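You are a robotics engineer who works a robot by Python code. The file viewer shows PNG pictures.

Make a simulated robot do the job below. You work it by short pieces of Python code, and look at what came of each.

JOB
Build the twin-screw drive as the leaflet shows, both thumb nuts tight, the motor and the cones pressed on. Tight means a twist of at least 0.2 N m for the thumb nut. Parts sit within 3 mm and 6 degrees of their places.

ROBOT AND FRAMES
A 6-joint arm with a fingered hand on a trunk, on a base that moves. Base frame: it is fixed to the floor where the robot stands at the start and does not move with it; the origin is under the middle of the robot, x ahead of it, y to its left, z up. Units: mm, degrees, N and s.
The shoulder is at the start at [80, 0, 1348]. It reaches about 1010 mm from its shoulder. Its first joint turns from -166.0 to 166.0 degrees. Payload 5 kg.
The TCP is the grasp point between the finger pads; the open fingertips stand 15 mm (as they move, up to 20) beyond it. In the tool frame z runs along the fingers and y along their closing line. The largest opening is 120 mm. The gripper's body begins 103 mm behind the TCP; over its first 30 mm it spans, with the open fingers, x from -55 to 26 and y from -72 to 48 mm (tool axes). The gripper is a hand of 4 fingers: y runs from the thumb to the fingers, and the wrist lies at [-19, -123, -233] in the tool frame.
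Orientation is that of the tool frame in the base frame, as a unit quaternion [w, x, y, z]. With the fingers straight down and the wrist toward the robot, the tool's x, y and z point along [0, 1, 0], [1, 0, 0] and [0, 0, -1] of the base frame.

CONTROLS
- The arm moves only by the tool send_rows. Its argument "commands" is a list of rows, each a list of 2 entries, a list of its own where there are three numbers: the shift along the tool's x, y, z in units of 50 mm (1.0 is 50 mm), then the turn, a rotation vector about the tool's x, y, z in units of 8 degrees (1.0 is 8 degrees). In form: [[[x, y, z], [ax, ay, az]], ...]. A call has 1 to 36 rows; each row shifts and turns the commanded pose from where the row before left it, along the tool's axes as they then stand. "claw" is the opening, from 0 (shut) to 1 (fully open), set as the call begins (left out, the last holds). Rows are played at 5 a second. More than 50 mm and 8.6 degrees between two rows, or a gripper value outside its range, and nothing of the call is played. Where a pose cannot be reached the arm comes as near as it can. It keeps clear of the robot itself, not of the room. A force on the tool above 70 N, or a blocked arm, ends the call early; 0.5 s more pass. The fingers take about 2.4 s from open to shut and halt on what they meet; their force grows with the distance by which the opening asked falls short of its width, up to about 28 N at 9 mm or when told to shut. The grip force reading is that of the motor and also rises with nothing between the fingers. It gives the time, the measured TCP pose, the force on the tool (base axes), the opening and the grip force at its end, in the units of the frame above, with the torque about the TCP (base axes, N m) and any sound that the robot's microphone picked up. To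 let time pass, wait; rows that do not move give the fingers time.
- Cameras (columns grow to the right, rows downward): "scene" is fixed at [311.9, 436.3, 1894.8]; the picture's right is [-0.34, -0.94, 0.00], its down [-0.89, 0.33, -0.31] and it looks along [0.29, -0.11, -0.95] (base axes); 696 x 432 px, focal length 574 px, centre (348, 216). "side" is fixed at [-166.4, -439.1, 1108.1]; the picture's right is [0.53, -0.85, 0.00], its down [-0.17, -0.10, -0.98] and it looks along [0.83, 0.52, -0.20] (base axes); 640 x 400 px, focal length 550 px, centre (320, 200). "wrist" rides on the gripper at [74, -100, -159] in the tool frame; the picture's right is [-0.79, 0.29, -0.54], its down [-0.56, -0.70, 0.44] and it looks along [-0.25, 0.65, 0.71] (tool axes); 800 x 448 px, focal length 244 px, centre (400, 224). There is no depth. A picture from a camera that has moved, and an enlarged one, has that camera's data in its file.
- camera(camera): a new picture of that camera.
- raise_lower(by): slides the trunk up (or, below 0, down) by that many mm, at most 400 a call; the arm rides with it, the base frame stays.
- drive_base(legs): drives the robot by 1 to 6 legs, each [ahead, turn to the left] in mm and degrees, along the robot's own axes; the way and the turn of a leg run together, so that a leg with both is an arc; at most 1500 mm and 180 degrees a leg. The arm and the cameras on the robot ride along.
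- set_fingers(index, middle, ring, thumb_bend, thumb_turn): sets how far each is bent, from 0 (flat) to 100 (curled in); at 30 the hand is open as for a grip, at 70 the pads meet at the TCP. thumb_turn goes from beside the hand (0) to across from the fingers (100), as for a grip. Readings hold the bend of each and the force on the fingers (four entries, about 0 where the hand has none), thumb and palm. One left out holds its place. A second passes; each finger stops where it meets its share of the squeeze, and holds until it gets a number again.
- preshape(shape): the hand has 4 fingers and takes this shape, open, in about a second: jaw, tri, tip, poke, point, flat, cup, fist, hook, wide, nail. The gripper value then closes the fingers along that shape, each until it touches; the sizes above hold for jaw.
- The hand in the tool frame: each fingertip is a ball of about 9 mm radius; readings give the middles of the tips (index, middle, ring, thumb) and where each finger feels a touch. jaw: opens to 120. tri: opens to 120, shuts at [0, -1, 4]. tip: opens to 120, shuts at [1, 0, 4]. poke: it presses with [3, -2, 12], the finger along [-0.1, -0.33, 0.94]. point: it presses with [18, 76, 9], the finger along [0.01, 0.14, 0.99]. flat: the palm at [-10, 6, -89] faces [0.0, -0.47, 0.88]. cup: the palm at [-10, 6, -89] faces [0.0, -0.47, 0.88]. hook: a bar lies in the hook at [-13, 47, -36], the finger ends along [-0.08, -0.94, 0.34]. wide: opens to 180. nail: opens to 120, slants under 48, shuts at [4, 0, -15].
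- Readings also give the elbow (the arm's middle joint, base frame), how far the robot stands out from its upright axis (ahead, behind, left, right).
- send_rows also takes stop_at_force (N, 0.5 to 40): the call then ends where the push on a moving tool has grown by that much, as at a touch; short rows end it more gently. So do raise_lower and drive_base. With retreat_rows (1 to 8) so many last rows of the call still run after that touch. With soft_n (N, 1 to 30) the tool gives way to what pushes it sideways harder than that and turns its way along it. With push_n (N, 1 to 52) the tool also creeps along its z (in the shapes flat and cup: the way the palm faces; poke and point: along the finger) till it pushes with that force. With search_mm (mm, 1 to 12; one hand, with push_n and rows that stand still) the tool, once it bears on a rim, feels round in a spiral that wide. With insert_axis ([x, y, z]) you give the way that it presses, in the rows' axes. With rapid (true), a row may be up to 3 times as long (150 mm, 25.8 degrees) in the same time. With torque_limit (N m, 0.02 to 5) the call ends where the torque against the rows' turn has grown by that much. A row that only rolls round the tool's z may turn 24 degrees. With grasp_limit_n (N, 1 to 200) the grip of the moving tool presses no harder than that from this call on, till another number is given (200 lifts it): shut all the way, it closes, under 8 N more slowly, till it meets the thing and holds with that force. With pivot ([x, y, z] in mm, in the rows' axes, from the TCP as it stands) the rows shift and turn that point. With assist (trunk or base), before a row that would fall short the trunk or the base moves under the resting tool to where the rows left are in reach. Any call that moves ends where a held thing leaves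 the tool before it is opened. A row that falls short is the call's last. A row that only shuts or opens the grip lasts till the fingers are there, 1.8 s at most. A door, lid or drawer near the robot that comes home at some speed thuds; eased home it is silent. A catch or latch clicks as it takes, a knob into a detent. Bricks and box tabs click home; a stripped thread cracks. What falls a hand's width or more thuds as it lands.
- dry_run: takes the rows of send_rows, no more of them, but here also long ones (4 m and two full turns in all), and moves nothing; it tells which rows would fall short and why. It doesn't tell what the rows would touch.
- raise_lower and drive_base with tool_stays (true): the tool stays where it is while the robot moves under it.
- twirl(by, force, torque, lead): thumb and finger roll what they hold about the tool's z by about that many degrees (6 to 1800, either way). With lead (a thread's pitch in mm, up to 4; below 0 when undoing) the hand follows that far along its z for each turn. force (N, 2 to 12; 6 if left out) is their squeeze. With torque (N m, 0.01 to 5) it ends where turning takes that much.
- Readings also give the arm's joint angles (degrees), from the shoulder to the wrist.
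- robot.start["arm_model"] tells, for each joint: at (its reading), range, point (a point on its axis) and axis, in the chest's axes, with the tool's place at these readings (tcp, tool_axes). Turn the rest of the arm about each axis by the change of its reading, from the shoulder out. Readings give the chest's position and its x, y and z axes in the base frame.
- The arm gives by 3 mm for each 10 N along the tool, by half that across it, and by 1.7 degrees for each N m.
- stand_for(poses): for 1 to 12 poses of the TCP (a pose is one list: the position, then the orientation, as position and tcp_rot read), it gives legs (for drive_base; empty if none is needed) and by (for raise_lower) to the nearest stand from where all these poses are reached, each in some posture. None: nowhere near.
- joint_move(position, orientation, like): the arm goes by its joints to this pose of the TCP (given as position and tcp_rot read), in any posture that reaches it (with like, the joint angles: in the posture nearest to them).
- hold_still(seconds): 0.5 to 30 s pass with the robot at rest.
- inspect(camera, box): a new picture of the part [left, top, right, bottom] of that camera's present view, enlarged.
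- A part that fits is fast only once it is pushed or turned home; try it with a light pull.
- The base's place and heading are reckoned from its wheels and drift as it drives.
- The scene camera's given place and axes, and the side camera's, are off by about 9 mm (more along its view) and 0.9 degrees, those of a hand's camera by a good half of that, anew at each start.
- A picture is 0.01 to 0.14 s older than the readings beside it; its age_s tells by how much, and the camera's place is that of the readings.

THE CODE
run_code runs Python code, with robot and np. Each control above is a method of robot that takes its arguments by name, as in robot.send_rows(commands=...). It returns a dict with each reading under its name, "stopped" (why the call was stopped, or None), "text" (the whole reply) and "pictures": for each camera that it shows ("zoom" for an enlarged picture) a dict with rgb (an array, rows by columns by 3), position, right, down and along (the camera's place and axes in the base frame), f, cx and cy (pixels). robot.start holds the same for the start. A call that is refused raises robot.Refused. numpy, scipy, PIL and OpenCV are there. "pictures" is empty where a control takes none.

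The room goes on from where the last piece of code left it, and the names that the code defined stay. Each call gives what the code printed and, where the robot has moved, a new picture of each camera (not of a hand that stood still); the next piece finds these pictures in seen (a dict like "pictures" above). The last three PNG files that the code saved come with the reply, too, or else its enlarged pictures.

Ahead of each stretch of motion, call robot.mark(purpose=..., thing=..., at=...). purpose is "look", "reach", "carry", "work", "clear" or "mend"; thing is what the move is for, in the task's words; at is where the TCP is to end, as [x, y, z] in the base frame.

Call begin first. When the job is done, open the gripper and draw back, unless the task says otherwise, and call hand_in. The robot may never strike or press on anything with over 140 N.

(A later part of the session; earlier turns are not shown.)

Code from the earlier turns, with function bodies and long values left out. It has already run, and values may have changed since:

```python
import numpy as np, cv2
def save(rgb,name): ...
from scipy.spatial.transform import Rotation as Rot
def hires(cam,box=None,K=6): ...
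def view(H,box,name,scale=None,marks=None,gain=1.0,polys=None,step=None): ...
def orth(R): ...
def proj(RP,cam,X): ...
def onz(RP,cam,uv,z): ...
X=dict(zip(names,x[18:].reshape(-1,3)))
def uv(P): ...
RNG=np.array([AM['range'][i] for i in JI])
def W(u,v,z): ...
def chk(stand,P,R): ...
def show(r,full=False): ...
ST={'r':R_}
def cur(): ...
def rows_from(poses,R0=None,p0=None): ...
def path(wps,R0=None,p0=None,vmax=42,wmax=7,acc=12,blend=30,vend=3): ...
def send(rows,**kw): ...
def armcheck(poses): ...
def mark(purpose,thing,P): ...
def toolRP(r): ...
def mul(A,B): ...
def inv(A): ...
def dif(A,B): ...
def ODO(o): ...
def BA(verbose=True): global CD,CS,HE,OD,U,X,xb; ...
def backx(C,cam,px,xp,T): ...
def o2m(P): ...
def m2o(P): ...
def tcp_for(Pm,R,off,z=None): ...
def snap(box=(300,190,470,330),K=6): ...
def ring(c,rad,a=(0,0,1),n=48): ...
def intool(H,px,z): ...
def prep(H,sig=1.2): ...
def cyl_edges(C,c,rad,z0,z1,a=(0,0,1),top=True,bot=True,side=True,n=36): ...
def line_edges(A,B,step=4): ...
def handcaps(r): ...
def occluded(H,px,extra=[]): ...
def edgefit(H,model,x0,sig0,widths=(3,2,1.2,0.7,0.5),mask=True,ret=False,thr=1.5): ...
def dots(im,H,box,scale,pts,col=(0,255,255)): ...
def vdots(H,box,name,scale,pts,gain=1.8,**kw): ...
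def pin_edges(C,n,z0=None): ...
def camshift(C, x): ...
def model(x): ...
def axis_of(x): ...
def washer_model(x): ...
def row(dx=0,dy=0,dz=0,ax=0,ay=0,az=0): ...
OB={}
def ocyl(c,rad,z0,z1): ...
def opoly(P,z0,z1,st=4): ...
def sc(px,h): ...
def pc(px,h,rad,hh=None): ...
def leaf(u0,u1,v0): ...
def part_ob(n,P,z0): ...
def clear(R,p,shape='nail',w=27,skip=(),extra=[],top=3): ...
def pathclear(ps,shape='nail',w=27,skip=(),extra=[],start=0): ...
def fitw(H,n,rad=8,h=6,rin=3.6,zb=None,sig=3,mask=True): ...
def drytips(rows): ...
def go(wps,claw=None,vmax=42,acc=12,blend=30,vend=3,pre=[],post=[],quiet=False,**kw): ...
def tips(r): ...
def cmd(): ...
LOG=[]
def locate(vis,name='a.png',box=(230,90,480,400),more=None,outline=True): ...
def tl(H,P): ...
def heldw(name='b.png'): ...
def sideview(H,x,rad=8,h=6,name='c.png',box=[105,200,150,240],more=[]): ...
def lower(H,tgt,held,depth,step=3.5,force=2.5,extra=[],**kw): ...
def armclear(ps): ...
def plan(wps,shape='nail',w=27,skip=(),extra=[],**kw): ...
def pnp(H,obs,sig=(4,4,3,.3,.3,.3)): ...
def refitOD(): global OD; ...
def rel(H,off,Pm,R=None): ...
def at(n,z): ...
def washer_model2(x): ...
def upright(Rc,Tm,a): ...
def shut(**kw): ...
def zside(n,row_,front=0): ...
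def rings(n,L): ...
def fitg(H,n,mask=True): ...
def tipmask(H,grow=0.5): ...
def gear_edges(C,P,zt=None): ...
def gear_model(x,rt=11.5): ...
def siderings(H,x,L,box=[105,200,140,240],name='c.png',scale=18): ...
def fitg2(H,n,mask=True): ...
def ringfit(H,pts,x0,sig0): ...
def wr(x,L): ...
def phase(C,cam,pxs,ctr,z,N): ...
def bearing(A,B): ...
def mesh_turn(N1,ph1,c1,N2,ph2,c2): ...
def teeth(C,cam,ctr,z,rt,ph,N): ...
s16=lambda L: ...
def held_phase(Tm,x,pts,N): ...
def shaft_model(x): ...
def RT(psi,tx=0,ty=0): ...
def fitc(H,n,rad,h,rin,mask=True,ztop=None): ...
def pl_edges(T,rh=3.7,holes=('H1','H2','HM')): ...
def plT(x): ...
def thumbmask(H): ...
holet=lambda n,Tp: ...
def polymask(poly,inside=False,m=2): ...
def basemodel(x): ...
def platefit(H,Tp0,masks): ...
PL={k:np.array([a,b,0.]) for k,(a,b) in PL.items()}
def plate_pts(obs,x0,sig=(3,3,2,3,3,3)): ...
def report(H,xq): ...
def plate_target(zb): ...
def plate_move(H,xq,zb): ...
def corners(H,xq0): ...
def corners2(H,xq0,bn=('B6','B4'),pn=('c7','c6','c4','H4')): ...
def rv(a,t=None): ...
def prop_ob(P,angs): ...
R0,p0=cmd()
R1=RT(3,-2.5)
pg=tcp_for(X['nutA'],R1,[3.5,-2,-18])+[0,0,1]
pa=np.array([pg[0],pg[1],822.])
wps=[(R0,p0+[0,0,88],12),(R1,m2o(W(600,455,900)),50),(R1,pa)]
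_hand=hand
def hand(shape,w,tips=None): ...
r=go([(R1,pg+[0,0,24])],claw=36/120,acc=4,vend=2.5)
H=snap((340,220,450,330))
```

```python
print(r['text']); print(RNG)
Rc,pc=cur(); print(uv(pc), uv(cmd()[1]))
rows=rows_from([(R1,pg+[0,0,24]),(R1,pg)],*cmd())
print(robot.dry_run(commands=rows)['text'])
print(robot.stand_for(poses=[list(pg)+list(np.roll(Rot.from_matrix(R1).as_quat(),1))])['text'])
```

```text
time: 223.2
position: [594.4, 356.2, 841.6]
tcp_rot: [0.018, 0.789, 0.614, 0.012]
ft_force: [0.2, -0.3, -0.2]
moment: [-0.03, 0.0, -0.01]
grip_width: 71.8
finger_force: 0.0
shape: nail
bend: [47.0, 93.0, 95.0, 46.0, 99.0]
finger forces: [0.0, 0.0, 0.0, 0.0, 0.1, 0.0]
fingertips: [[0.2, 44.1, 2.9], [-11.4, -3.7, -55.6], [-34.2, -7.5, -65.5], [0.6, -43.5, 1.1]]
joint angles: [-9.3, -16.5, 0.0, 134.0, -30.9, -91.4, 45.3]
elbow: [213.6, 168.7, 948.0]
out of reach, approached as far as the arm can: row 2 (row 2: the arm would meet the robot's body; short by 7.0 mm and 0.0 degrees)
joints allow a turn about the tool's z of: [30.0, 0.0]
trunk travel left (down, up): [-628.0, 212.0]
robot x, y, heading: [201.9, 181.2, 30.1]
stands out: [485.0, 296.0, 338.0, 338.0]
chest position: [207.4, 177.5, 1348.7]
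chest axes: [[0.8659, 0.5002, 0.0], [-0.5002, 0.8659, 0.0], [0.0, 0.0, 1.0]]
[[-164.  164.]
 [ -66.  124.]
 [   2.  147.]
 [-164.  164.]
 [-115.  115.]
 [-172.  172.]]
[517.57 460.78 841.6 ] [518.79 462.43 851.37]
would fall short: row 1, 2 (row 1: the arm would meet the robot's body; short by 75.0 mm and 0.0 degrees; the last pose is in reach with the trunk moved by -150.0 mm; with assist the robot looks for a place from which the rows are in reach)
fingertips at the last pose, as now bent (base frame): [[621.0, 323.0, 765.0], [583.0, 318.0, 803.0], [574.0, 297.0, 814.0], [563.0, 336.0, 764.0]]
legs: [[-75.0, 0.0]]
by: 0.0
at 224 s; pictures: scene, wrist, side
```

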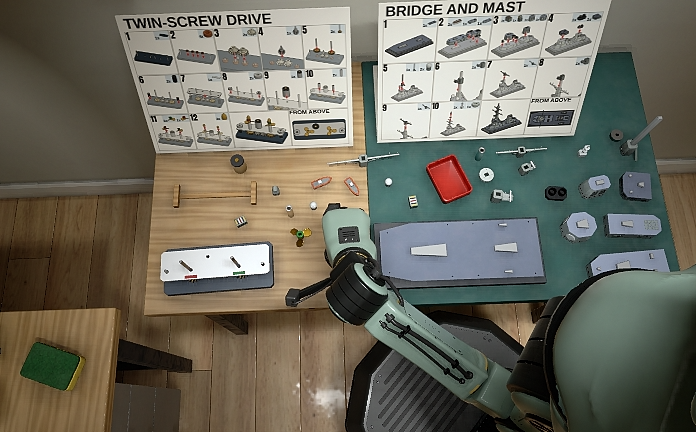

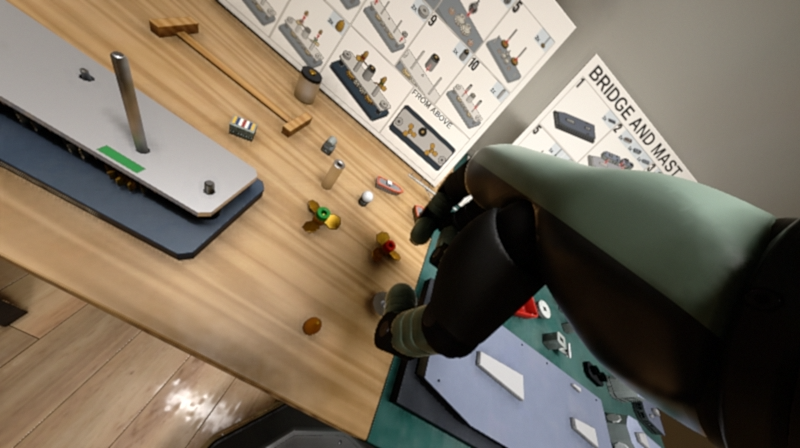

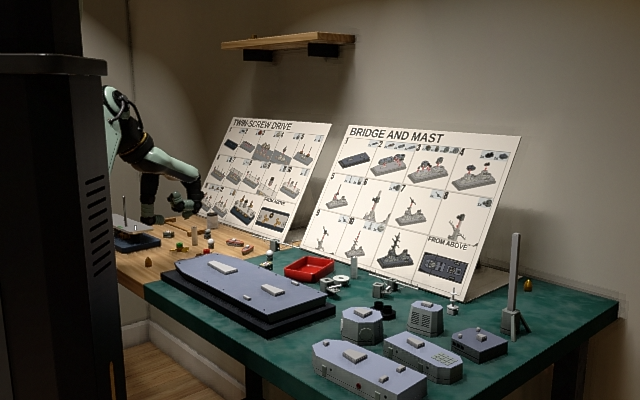

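```python
r=robot.hold_still(seconds=0.5) if False else None
def reach_ok(poses):
    R0,p0=CM
    t=robot.dry_run(commands=rows_from(poses,R0,p0))['text'].split('\n')[0]
    return t
CM=cmd(); print(uv(CM[1]))
for psi in (-40,-30,-25,-20,-15,-10,0,20,40,60,75,90,100):
    R1=RT(psi,-2.5); pg=tcp_for(X['nutA'],R1,[3.5,-2,-18])+[0,0,1]
    print(psi,reach_ok([(R1,np.array([CM[1][0],CM[1][1],841])+[10,40,0]),(R1,pg+[0,0,40]),(R1,pg)])[:170])
```

```text
[518.79 462.43 851.37]
-40 would fall short: row 1, 2 (row 1: joint 5 at its end (1 is at the shoulder); short by 8.0 mm and 8.0 degrees; another posture of the arm reaches the last pose; with assi
-30 every row is in reach
-25 every row is in reach
-20 would fall short: row 3 (row 3: the arm would meet the robot's body; short by 19.0 mm and 0.0 degrees; another posture of the arm reaches the last pose; with assist the r
-15 would fall short: row 2, 3 (row 2: the arm would meet the robot's body; short by 9.0 mm and 0.0 degrees; the last pose is in reach with the trunk moved by -100.0 mm; with
-10 would fall short: row 2, 3 (row 2: the arm would meet the robot's body; short by 18.0 mm and 0.0 degrees; the last pose is in reach with the trunk moved by -100.0 mm; wit
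0 would fall short: row 2, 3 (row 2: the arm would meet the robot's body; short by 43.0 mm and 0.0 degrees; the last pose is in reach with the trunk moved by -150.0 mm; wit
20 would fall short: row 2, 3 (row 2: the arm would meet the robot's body; short by 73.0 mm and 0.0 degrees; no clear posture reaches the last pose from here; it does with t
40 would fall short: row 1, 2, 3 (row 1: the arm would meet the robot's body; short by 42.0 mm and 37.0 degrees; no clear posture reaches the last pose from here; it does wi
60 would fall short: row 1, 2, 3 (row 1: the arm would meet the robot's body; short by 42.0 mm and 57.0 degrees; the last pose is in reach with the trunk moved by -150.0 mm;
75 would fall short: row 1, 2, 3 (row 1: the arm would meet the robot's body; short by 42.0 mm and 72.0 degrees; another posture of the arm reaches the last pose; with assis
90 would fall short: row 1, 2, 3 (row 1: the arm would meet the robot's body; short by 42.0 mm and 87.0 degrees; another posture of the arm reaches the last pose; with assis
100 would fall short: row 1, 2, 3 (row 1: the arm would meet the robot's body; short by 42.0 mm and 97.0 degrees; another posture of the arm reaches the last pose; with assis
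at 224 s; pictures: scene, wrist, side
```

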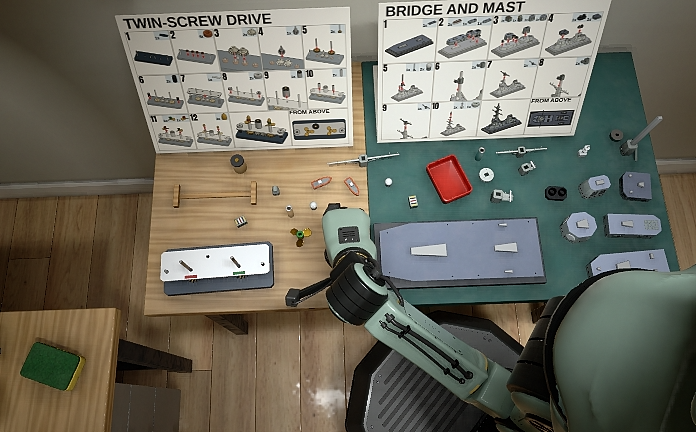

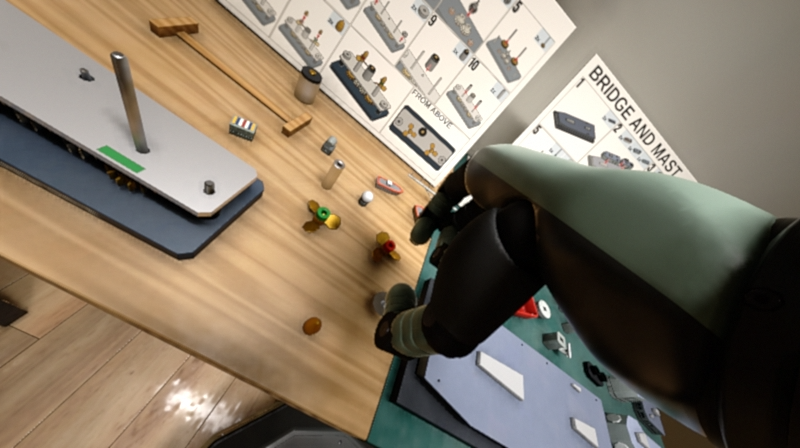

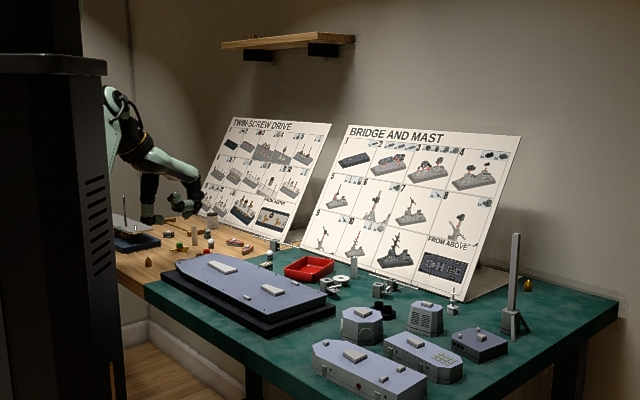

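```python
for psi in (-30,-25,-20,-15,-10):
  for tx,ty in ((-2.5,0),(-2.5,-3),(-2.5,-6),(0,0),(0,-3),(-5,-3)):
    R1=RT(psi,tx,ty); pg=tcp_for(X['nutA'],R1,[3.5,-2,-18])+[0,0,1]
    print(psi,tx,ty,clear(R1,pg,'nail',34,skip=('nutA',),top=2),armcheck([(R1,pg)])['q'],reach_ok([(R1,np.array([CM[1][0],CM[1][1],830])+[0,10,0]),(R1,pg+[0,0,30]),(R1,pg)])[:90])
```

```text
-30 -2.5 0 [(-2.1, 'deck', 11), (10.4, 'coneA', 1)] [ -13.  -13.  117.  -40. -101.   82.] every row is in reach
-30 -2.5 -3 [(-0.0, 'deck', 11), (10.3, 'coneA', 1)] [ -13.  -11.  115.  -41. -103.   79.] every row is in reach
-30 -2.5 -6 [(2.2, 'deck', 11), (10.2, 'coneA', 1)] [ -13.  -10.  114.  -41. -106.   77.] every row is in reach
-30 0 0 [(-3.6, 'deck', 11), (11.3, 'coneA', 1)] [ -11.  -13.  117.  -38. -101.   80.] every row is in reach
-30 0 -3 [(-1.5, 'deck', 11), (11.1, 'coneA', 1)] [ -11.  -11.  116.  -38. -103.   78.] every row is in reach
-30 -5 -3 [(1.5, 'deck', 11), (9.7, 'coneA', 1)] [ -15.  -12.  114.  -43. -103.   81.] every row is in reach
-25 -2.5 0 [(-1.5, 'deck', 11), (13.3, 'coneA', 1)] [-13. -15. 118. -40. -97.  78.] every row is in reach
-25 -2.5 -3 [(0.7, 'deck', 11), (13.2, 'coneA', 1)] [ -13.  -13.  117.  -40. -100.   76.] every row is in reach
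-25 -2.5 -6 [(2.9, 'deck', 11), (13.0, 'coneA', 1)] [ -13.  -12.  115.  -41. -102.   74.] every row is in reach
-25 0 0 [(-2.7, 'deck', 11), (14.1, 'coneA', 1)] [-11. -14. 119. -37. -97.  76.] every row is in reach
-25 0 -3 [(-0.6, 'deck', 11), (13.9, 'coneA', 1)] [ -11.  -13.  117.  -38. -100.   74.] every row is in reach
-25 -5 -3 [(2.1, 'deck', 11), (12.7, 'coneA', 1)] [ -15.  -13.  116.  -43. -100.   77.] every row is in reach
-20 -2.5 0 [(-0.5, 'deck', 11), (16.7, 'coneA', 1)] [-12. -16. 119. -39. -93.  74.] would fall short: row 3 (row 3: the arm would meet the robot's body; short by 15.0 mm and 
-20 -2.5 -3 [(1.7, 'deck', 11), (16.5, 'coneA', 1)] [-12. -15. 118. -40. -96.  72.] every row is in reach
-20 -2.5 -6 [(4.0, 'deck', 11), (16.4, 'coneA', 1)] [-13. -13. 117. -40. -99.  70.] every row is in reach
-20 0 0 [(-1.6, 'deck', 11), (16.2, 'red', 4)] [-10. -16. 120. -36. -94.  72.] every row is in reach
-20 0 -3 [(0.5, 'deck', 11), (16.0, 'red', 4)] [-10. -14. 119. -37. -97.  70.] every row is in reach
-20 -5 -3 [(3.0, 'deck', 11), (16.1, 'coneA', 1)] [-14. -15. 117. -42. -96.  74.] every row is in reach
-15 -2.5 0 [(0.9, 'deck', 11), (14.4, 'red', 4)] [-11. -18. 120. -38. -89.  69.] would fall short: row 2, 3 (row 2: the arm would meet the robot's body; short by 12.0 mm a
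-15 -2.5 -3 [(3.1, 'deck', 11), (14.1, 'red', 4)] [-12. -16. 119. -39. -92.  68.] would fall short: row 3 (row 3: the arm would meet the robot's body; short by 12.0 mm and 
-15 -2.5 -6 [(5.3, 'deck', 11), (13.8, 'red', 4)] [-12. -15. 118. -40. -95.  66.] every row is in reach
-15 0 0 [(-0.0, 'deck', 11), (13.4, 'red', 4)] [ -9. -17. 121. -35. -90.  67.] would fall short: row 2, 3 (row 2: the arm would meet the robot's body; short by 5.0 mm an
-15 0 -3 [(2.0, 'deck', 11), (13.2, 'red', 4)] [-10. -16. 120. -36. -93.  66.] every row is in reach
-15 -5 -3 [(4.2, 'deck', 11), (15.2, 'red', 4)] [-13. -17. 119. -41. -92.  70.] would fall short: row 2, 3 (row 2: the arm would meet the robot's body; short by 4.0 mm an
-10 -2.5 0 [(2.7, 'deck', 11), (12.2, 'red', 4)] [-10. -19. 121. -36. -85.  65.] would fall short: row 2, 3 (row 2: the arm would meet the robot's body; short by 26.0 mm a
-10 -2.5 -3 [(4.8, 'deck', 11), (12.0, 'red', 4)] [-11. -18. 120. -37. -88.  63.] would fall short: row 2, 3 (row 2: the arm would meet the robot's body; short by 10.0 mm a
-10 -2.5 -6 [(7.0, 'deck', 11), (11.7, 'red', 4)] [-11. -16. 119. -39. -91.  62.] would fall short: row 3 (row 3: the arm would meet the robot's body; short by 9.0 mm and 0
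-10 0 0 [(1.9, 'deck', 11), (11.0, 'red', 4)] [ -8. -19. 122. -33. -86.  62.] would fall short: row 2, 3 (row 2: the arm would meet the robot's body; short by 17.0 mm a
-10 0 -3 [(3.9, 'deck', 11), (10.9, 'red', 4)] [ -9. -17. 121. -35. -89.  61.] would fall short: row 3 (row 3: the arm would meet the robot's body; short by 30.0 mm and 
-10 -5 -3 [(5.8, 'deck', 11), (13.2, 'red', 4)] [-12. -18. 120. -40. -88.  65.] would fall short: row 2, 3 (row 2: the arm would meet the robot's body; short by 17.0 mm a
at 224 s; pictures: scene, wrist, side
```

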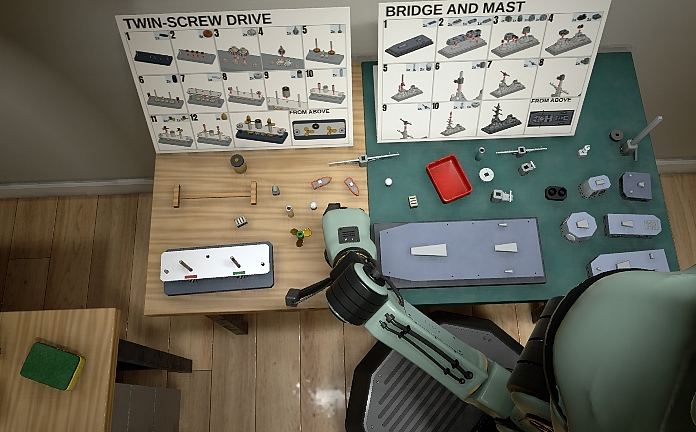

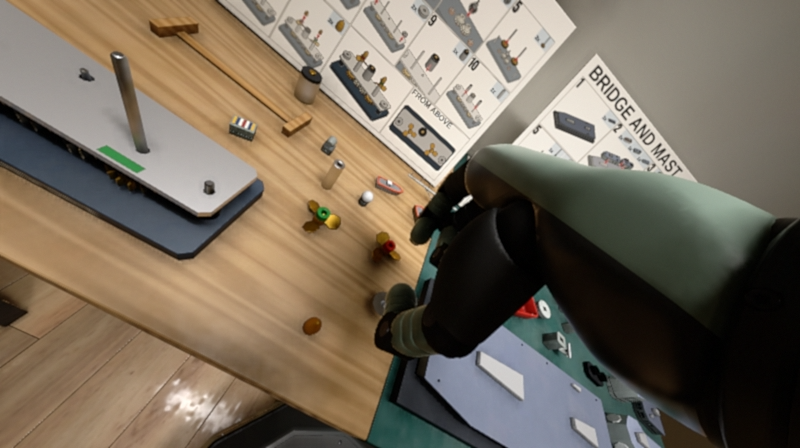

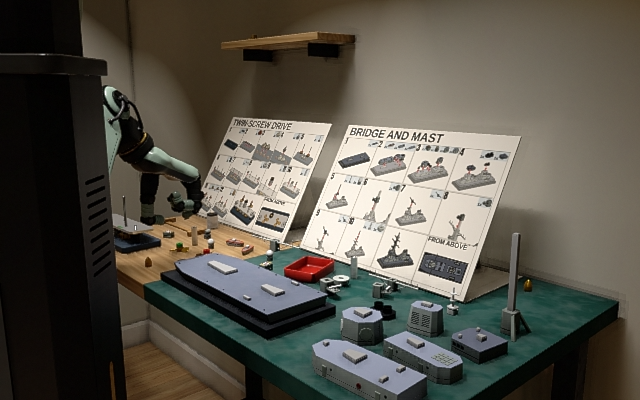

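```python
hd=np.radians(30.1); fw=np.array([np.cos(hd),np.sin(hd),0])
tests={'nutA':(RT(3,-2.5),X['nutA'],-18),'nutAup':(RT(3,-2.5),X['nutA']+[0,0,80],-18),'coneA':(RT(0,-2.5),X['coneA'],-24),'coneAup':(RT(0,-2.5),X['coneA']+[0,0,120],-24),'red':(RT(0,-2.5),X['red'],-20),'slB':(RT(-10,-3),X['slB'],-24),
'nutB':(RT(-32,0,-30),X['nutB'],-18),'nutBup':(RT(-32,0,-30),X['nutB']+[0,0,160],-18),'coneB':(RT(-25,-3),X['coneB'],-24),'coneBup':(RT(-25,-3),X['coneB']+[0,0,170],-24),'motor':(RT(0,-3),X['motor'],-24),'postL':(RT(50,-3),at('postL',820),-18),'postR':(RT(0,-3),at('postR',820),-18),'P1top':(RT(10,-3),at('P1',930),-24),'P4top':(RT(10,-3),at('P4',930),-24)}
for n,(R,P,z) in tests.items():
    p=tcp_for(P,R,[3.5,-2,z]); out=[]
    for b in (0,50,70):
        Rc0,pc0=cur(); ps=[(orth(Rc0*(1-t)+R*t),pc0*(1-t)+(p+fw*b)*t) for t in np.linspace(0.1,1,10)]
        armcheck(ps); a=armcheck(ps); q=a['q']; out.append((float(np.minimum(q-RNG[:,0],RNG[:,1]-q).min()),a['err'].item(),q.astype(int).tolist()))
    print(n,*out)
```

```text
nutA (24.0, 0.0, [-5, -23, 123, -30, -75, 50]) (29.0, 0.0, [-4, -15, 118, -29, -76, 48]) (31.0, 0.0, [-3, -12, 116, -29, -76, 48])
nutAup (12.0, 0.0, [-5, -20, 135, -29, -87, 43]) (17.0, 0.0, [-4, -12, 130, -28, -89, 41]) (20.0, 0.0, [-3, -10, 127, -28, -89, 41])
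coneA (26.0, 0.0, [-23, -19, 121, -37, -87, 67]) (29.0, 0.0, [-19, -12, 115, -36, -86, 63]) (29.0, 0.0, [-18, -9, 113, -35, -86, 62])
coneAup (9.0, 0.0, [-23, -13, 138, -38, -105, 53]) (11.0, 0.0, [-19, -6, 132, -37, -104, 50]) (12.0, 0.0, [-18, -4, 129, -36, -103, 50])
red (30.0, 0.0, [2, -13, 117, -28, -75, 46]) (37.0, 0.0, [2, -6, 110, -28, -76, 46]) (39.0, 0.0, [2, -3, 108, -28, -76, 46])
slB (35.0, 0.0, [59, -5, 112, 1, -67, -2]) (39.0, 0.0, [52, -1, 108, -4, -67, 5]) (41.0, 0.0, [50, 1, 106, -5, -67, 8])
nutB (54.0, 0.0, [74, 18, 78, -31, -61, 2]) (52.0, 0.0, [69, 20, 75, -34, -63, 7]) (51.0, 0.0, [67, 22, 73, -36, -64, 10])
nutBup (32.0, 0.0, [74, 23, 98, -27, -83, -11]) (31.0, 0.0, [69, 25, 95, -30, -84, -6]) (31.0, 0.0, [67, 26, 93, -32, -84, -5])
coneB (54.0, 0.0, [76, 33, 56, 3, -49, -4]) (48.0, 0.0, [71, 36, 50, -1, -46, 2]) (46.0, 0.0, [69, 38, 48, -3, -45, 5])
coneBup (39.0, 0.0, [76, 36, 80, 2, -76, -3]) (41.0, 0.0, [71, 38, 76, -1, -74, 1]) (42.0, 0.0, [69, 39, 74, -2, -73, 3])
motor (41.0, 0.0, [-4, 22, 78, -31, -74, 53]) (45.0, 0.0, [-3, 30, 64, -32, -70, 55]) (48.0, 0.0, [-3, 34, 58, -33, -67, 57])
postL (46.0, 0.0, [-22, 14, 93, -13, -69, 20]) (49.0, 0.0, [-20, 21, 83, -12, -66, 18]) (51.0, 0.0, [-19, 24, 79, -12, -64, 18])
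postR (19.0, 0.0, [-25, 0, 111, -38, -96, 63]) (22.0, 0.0, [-22, 6, 104, -37, -93, 62]) (23.0, 0.0, [-21, 9, 100, -37, -92, 62])
P1top (13.0, 0.0, [-29, 20, 103, -37, -102, 52]) (17.0, 0.0, [-27, 26, 94, -36, -98, 52]) (19.0, 0.0, [-26, 28, 90, -35, -96, 52])
P4top (11.0, 0.0, [-26, 9, 119, -36, -104, 46]) (14.0, 0.0, [-23, 15, 111, -35, -101, 46]) (16.0, 0.0, [-22, 17, 107, -34, -99, 46])
at 224 s; pictures: none, as the robot has not moved
```

```python
print(len(LOG))
R1=RT(3,-2.5); pg=tcp_for(X['nutA'],R1,[3.5,-2,-18])+[0,0,1]
mark('reach','thumb nut',pg)
r=robot.drive_base(legs=[[-65,0]],tool_stays=True); ST['r']=r; print(r['text'])
H=snap((0,20,460,345),K=4)
Tt=plate_target(801.5)
for n in PL: X['p'+n]=Tt[1]+Tt[0]@PL[n]
X['T1']=at('P1',875.4); X['T4']=at('P4',875.4); X['TM']=at('PM',812.7)
names=['B3','B4','B2','postR','T4','TM','motor','slA','green','red','coneA','nutA']
pp=proj(H['C'],'wrist',np.array([X[n] for n in names])); print(pp)
ims=[view(H,[int(c[0])-15,int(c[1])-15,int(c[0])+15,int(c[1])+15],None,11,gain=1.5,marks=[c]) for c in pp]
save(np.vstack([np.hstack(ims[i:i+4]) for i in (0,4,8)]),'a.png')
```

```text
21
time: 225.8
position: [595.8, 357.3, 843.0]
tcp_rot: [0.018, 0.789, 0.614, 0.011]
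ft_force: [0.4, 0.3, 0.0]
moment: [0.0, 0.01, -0.01]
grip_width: 35.7
finger_force: 0.0
shape: nail
bend: [70.0, 93.0, 95.0, 48.0, 100.0]
finger forces: [0.0, 0.0, 0.0, 0.0, 0.1, 0.0]
fingertips: [[2.7, 26.4, -14.6], [-12.1, -4.0, -54.6], [-34.2, -7.5, -65.5], [3.2, -27.0, -16.0]]
joint angles: [-7.3, -7.0, 0.0, 125.9, -30.0, -91.8, 43.1]
elbow: [210.9, 179.4, 940.0]
trunk travel left (down, up): [-628.0, 212.0]
robot x, y, heading: [154.4, 149.1, 30.0]
stands out: [554.0, 296.0, 338.0, 338.0]
chest position: [151.2, 147.5, 1348.6]
chest axes: [[0.8664, 0.4994, -0.0006], [-0.4994, 0.8664, 0.0], [0.0005, 0.0003, 1.0]]
[[192.94 254.65]
 [178.13 256.51]
 [264.54 190.89]
 [209.65 185.95]
 [117.55  58.35]
 [ 81.13  71.86]
 [312.14  72.71]
 [339.64 165.54]
 [324.38 214.04]
 [391.36 246.  ]
 [318.79 324.97]
 [385.16 305.02]]
at 226 s; pictures: scene, wrist, side, a.png
```

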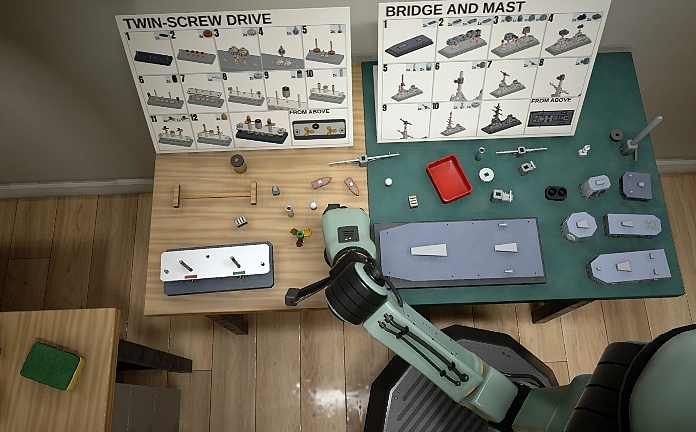

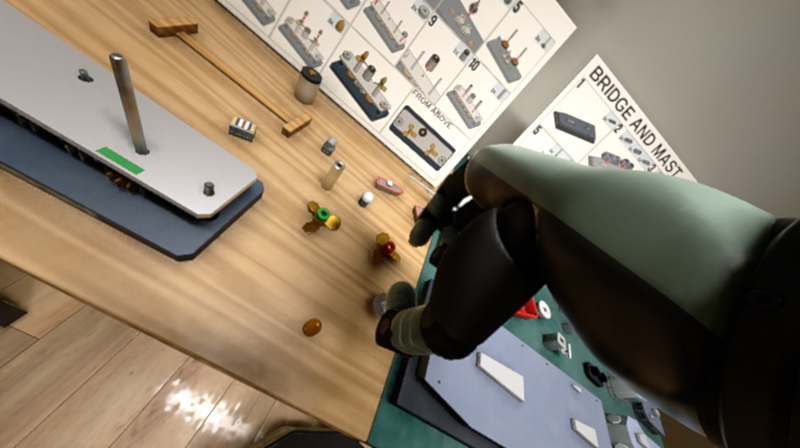

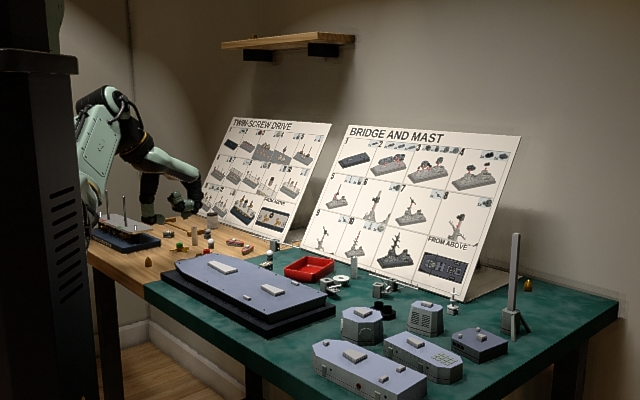

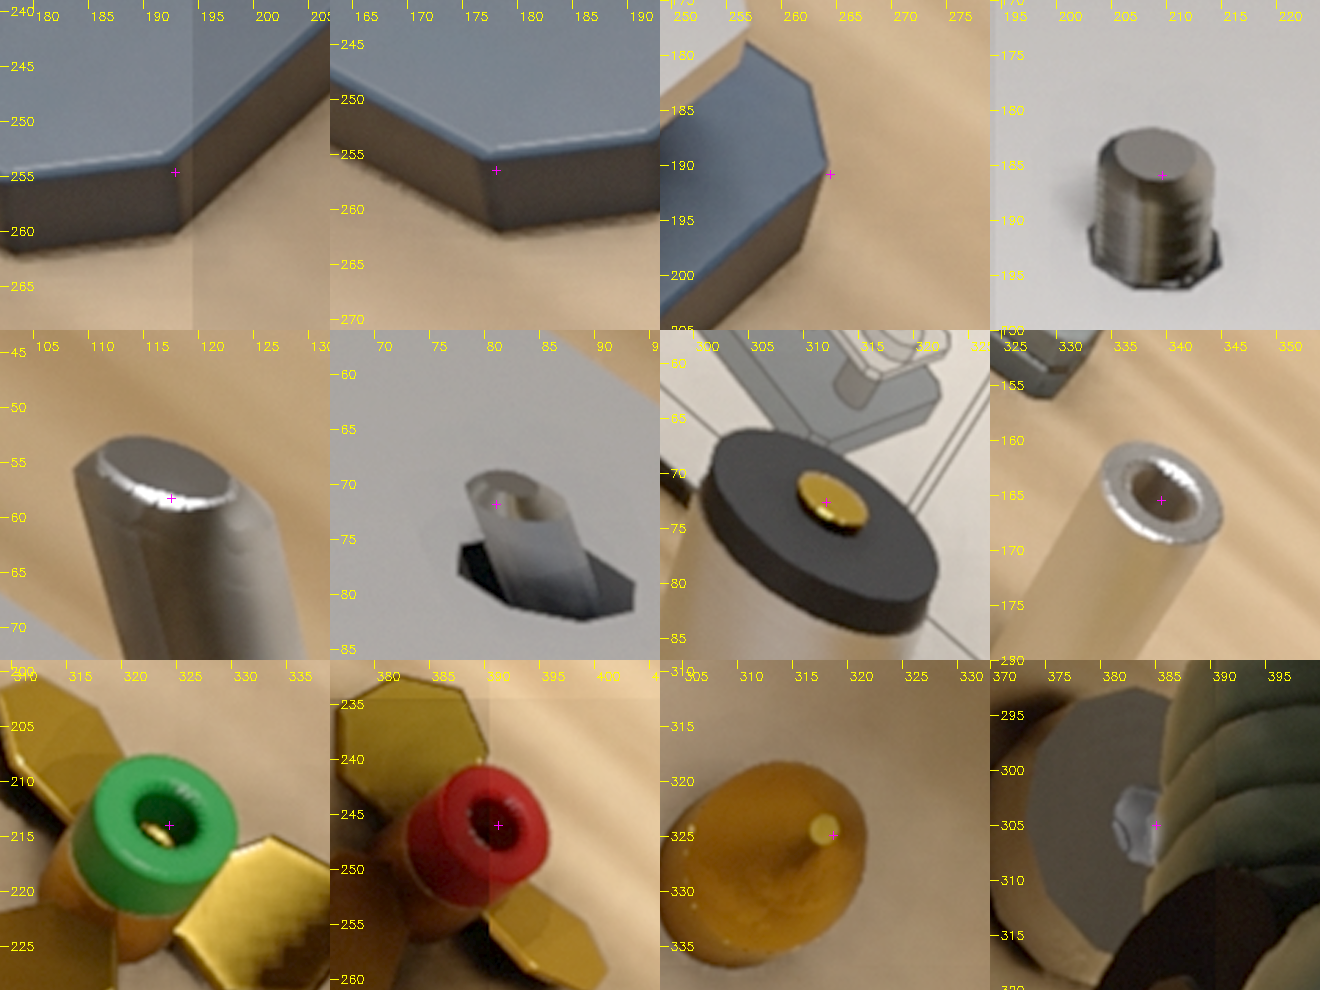

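```python
H=pnp(H,{'B3':(192.3,253.6),'B4':(177.5,255.4),'B2':(264.1,190.0),'postR':(209.1,184.1),'motor':(312.7,72.6),'slA':(339.6,164.8),'green':(324.1,213.1),'red':(391.3,245.3),'coneA':(317.9,324.4)}); H['cmd']=cmd()
print('true-cmd',dif(mul(OD,H['cmd']),H['Tm']),'true-meas',dif(mul(OD,H['T']),H['Tm']))
LOG_old=LOG; LOG=[(H['cmd'],H['T'],H['Tm'])]
wps=[(R1,pg+[0,0,50],20),(R1,pg+[0,0,22])]
print(robot.dry_run(commands=rows_from([(R1,pg+[0,0,50]),(R1,pg)],*H['cmd']))['text'].split('\n')[0])
r=go(wps,acc=8,vend=2.5); tips(r)
H=snap((350,230,440,320))
view(H,[350,230,440,320],'a.png',10,gain=1.3,marks=[proj(H['C'],'wrist',X['nutA'])])
```

```text
pnp [-0.2  -0.86 -0.72  0.14 -0.05  0.21] [-0.1 -0.3 -0.1 -0.3  0.2  0.  -0.1  0.4 -0.2 -0.2 -0.   0.1  0.1  0.2  0.   0.3  0.2 -0.2]
true-cmd [-1.13  0.44  1.44 -0.03  0.22 -0.28] true-meas [-0.9   0.01  0.74 -0.01  0.16 -0.21]
every row is in reach
t 227.5 uvz [490.28 467.33 780.1 ] F [1.1, 0.4, -0.3] M [0.0, 0.0, 0.03] w 35.7 gf 0.1 stopped None
  rows 7 err [0.79 0.07 0.65] [-0.24  0.16  0.  ] {'margin': np.float64(21.2), 'elbow_z': 940, 'err': np.float64(0.0), 'q': array([ -3., -13., 120., -29., -80.,  46.])}
  tips [2.7, 26.4, -14.6] [3.2, -27.0, -16.0] touch None ff [0.1, 0.0, 0.0, 0.0, 0.1, 0.0]
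at 228 s; pictures: scene, wrist, side, a.png
```

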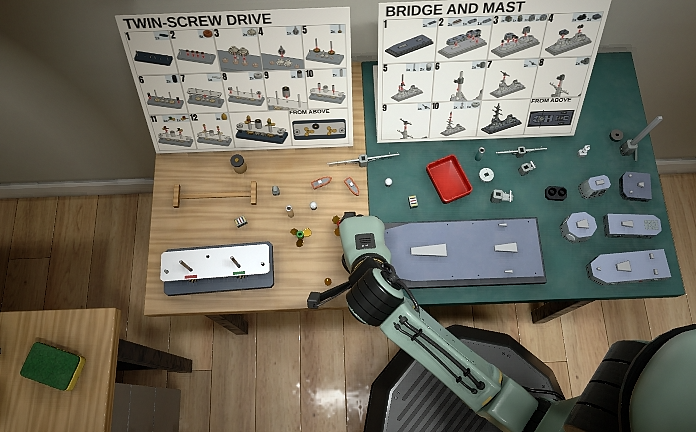

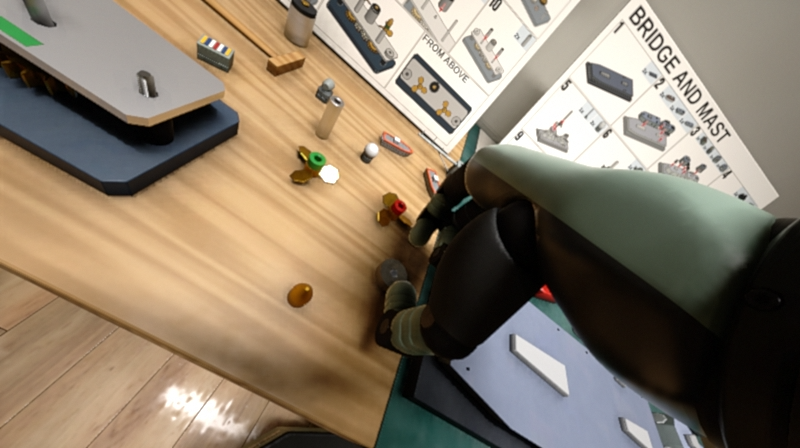

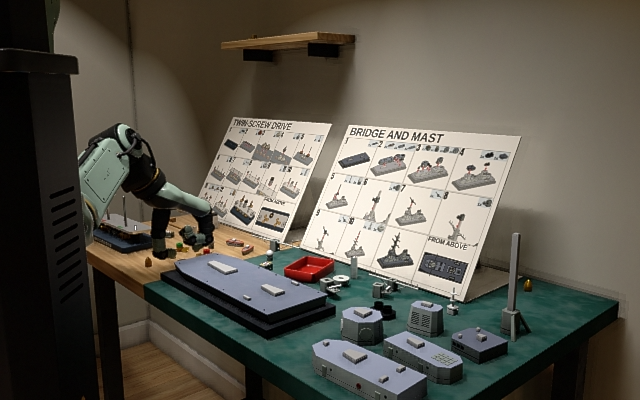

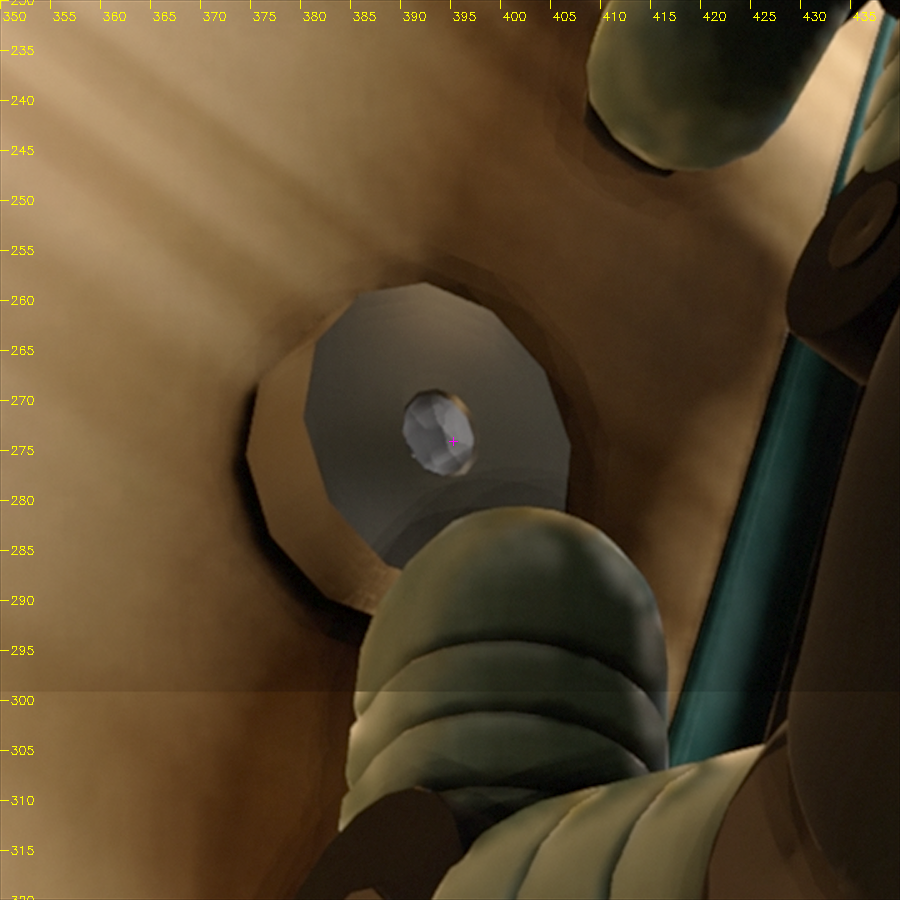

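```python
pp=proj(H['C'],'wrist',np.array([X[n] for n in ('green','red','slA','coneA','postR')])); print(pp)
c=intool(H,(393.8,273.2),774.3); print(c)
for px in [(392.3,258.2),(399.3,261.2),(404.7,267.2),(407.0,274.5),(385.3,259.8),(381.5,264.8),(380.4,271.8),(382.8,279.8)]:
    q=intool(H,px,774.3)-c; print(q,np.linalg.norm(q).round(2),np.degrees(np.arctan2(q[1],q[0])).round(0)%30)
for a,b in [((380.4,271.8),(374.6,275.4)),((382.8,279.8),(376.9,283.4))]:
    P=onz(H['C'],'wrist',a,774.3)
    print([ (h,proj(H['C'],'wrist',P-[0,0,h]).round(1)) for h in (8,9,10,11)],b)
print(intool(H,(392.8,268.8),774.3)-c,intool(H,(390.2,272.2),774.3)-c)
print(cur()[1]-cmd()[1])
```

```text
[[318.05 160.09]
 [401.26 206.49]
 [337.34 102.39]
 [308.49 291.18]
 [144.82  78.09]]
[ 4.89 -3.86  4.43]
[ 5.77 11.66  0.46] 13.02 4.0
[-1.18 13.07  0.55] 13.14 5.0
[-7.72 10.95  0.49] 13.41 5.0
[-11.81   5.97   0.29] 13.24 3.0
[11.05  6.44  0.23] 12.8 0.0
[12.51  0.41 -0.03] 12.52 2.0
[11.2  -5.59 -0.28] 12.53 3.0
[  6.95 -10.49  -0.46] 12.59 4.0
[(8, array([375.4, 275.1])), (9, array([374.8, 275.5])), (10, array([374.2, 275.8])), (11, array([373.6, 276.2]))] (374.6, 275.4)
[(8, array([377.7, 282.9])), (9, array([377.1, 283.2])), (10, array([376.5, 283.6])), (11, array([375.9, 284. ]))] (376.9, 283.4)
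[2.12 3.05 0.12] [ 3.27 -1.04 -0.06]
[0.71 0.07 0.6 ]
at 228 s; pictures: scene, wrist, side
```

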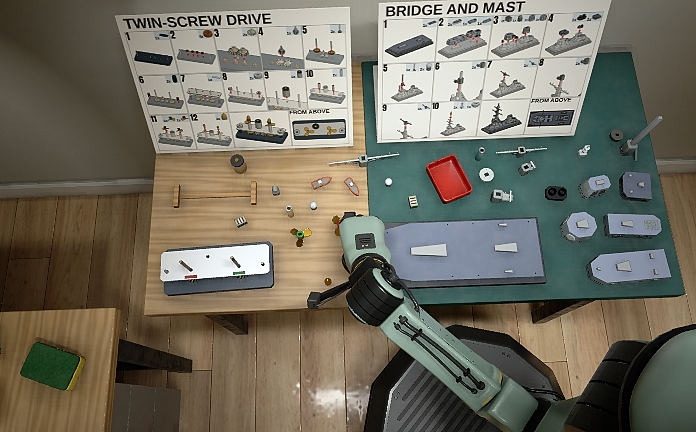

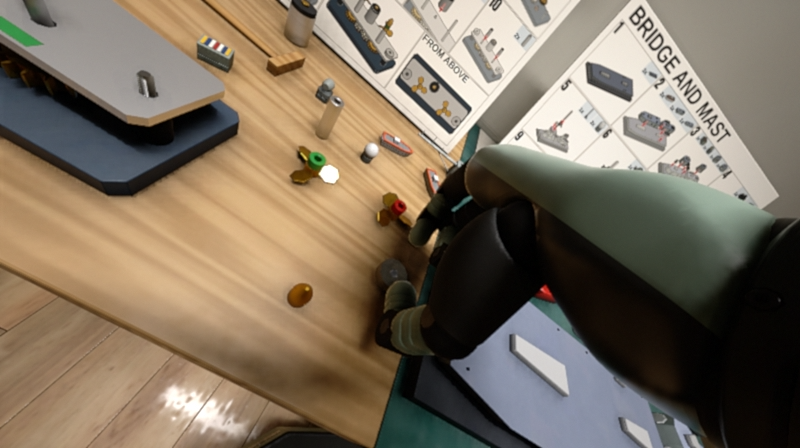

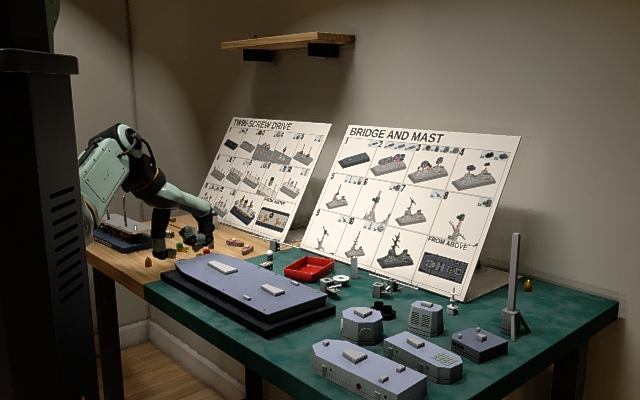

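```python
d=np.array([4.6,-3.6,4.4])-np.array([3.3,-1.3,-18.0]); print(d)
rows=[row(d[0],d[1]*0.7,5),row(0,d[1]*0.15,5),row(0,d[1]*0.1,5),row(0,d[1]*0.05,4),row(0,0,2),row(0,0,d[2]-21)]
r=send(rows,stop_at_force=2.5); show(r); tips(r)
H=snap((350,210,450,320)); view(H,[350,210,450,320],'a.png',8,gain=1.5)
D=hires('side',[140,225,220,285]); view(D,[140,225,220,285],'c.png',12,gain=1.6)
```

```text
[ 1.3 -2.3 22.4]
t 229.0 uvz [490.22 465.15 757.2 ] F [0.1, 0.2, -0.2] M [-0.01, 0.0, 0.04] w 35.7 gf 0.0 stopped None
  tips [2.7, 26.4, -14.6] [3.2, -27.0, -16.0] touch None ff [0.0, 0.0, 0.0, 0.1, 0.0, 0.1]
at 229 s; pictures: scene, wrist, side, a.png, c.png
```

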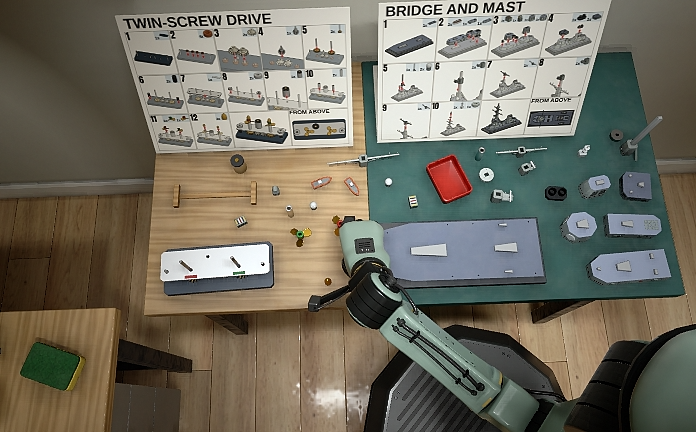

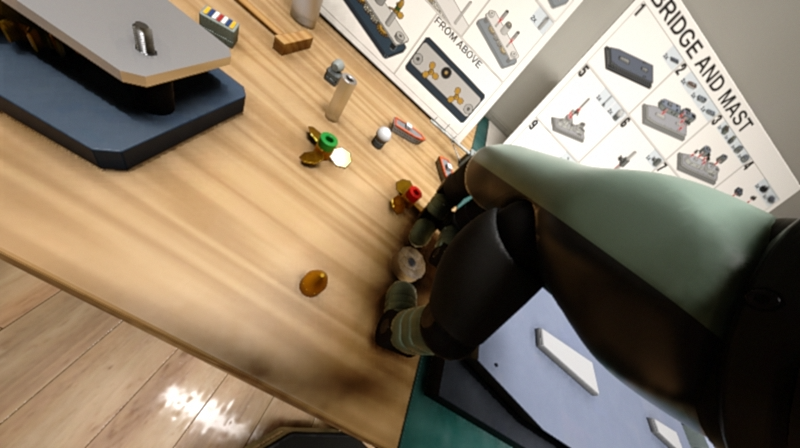

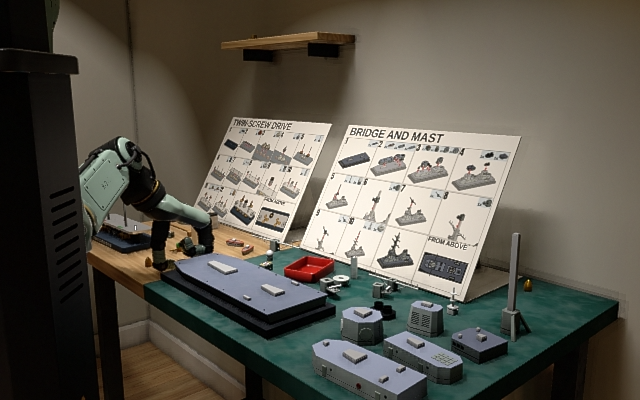

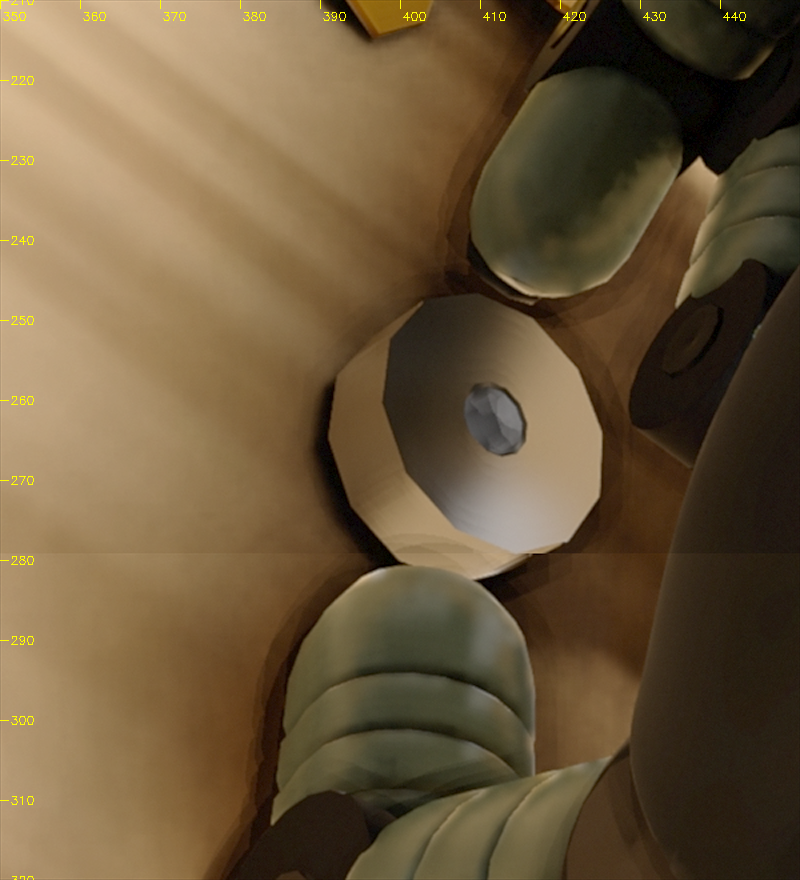

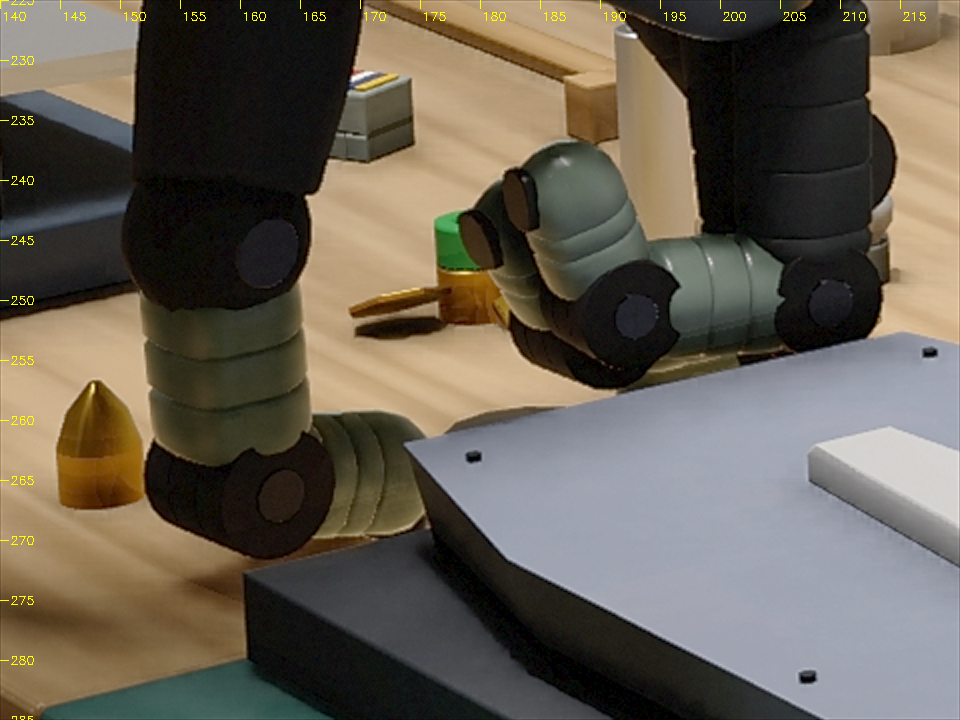

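```python
c=intool(H,(411.7,262.6),774.3); print(c)
r=shut(grasp_limit_n=7)
H=snap((370,220,450,300)); view(H,[370,220,450,300],'a.png',11,gain=1.5)
```

```text
[  3.57  -1.24 -17.75]
t 230.5 uvz [490.44 465.18 757.2 ] F [0.1, 0.2, -0.5] M [0.01, -0.01, -0.04] w 20.2 gf 7.1 stopped None
  tips [3.2, 18.5, -14.7] [2.9, -22.5, -15.8] touch [[3.6, 12.0, -15.1], -, -, [5.8, -13.9, -15.6]] ff [6.0, 0.0, 0.1, 0.0, 5.9, 0.0]
at 230 s; pictures: scene, wrist, side, a.png
```

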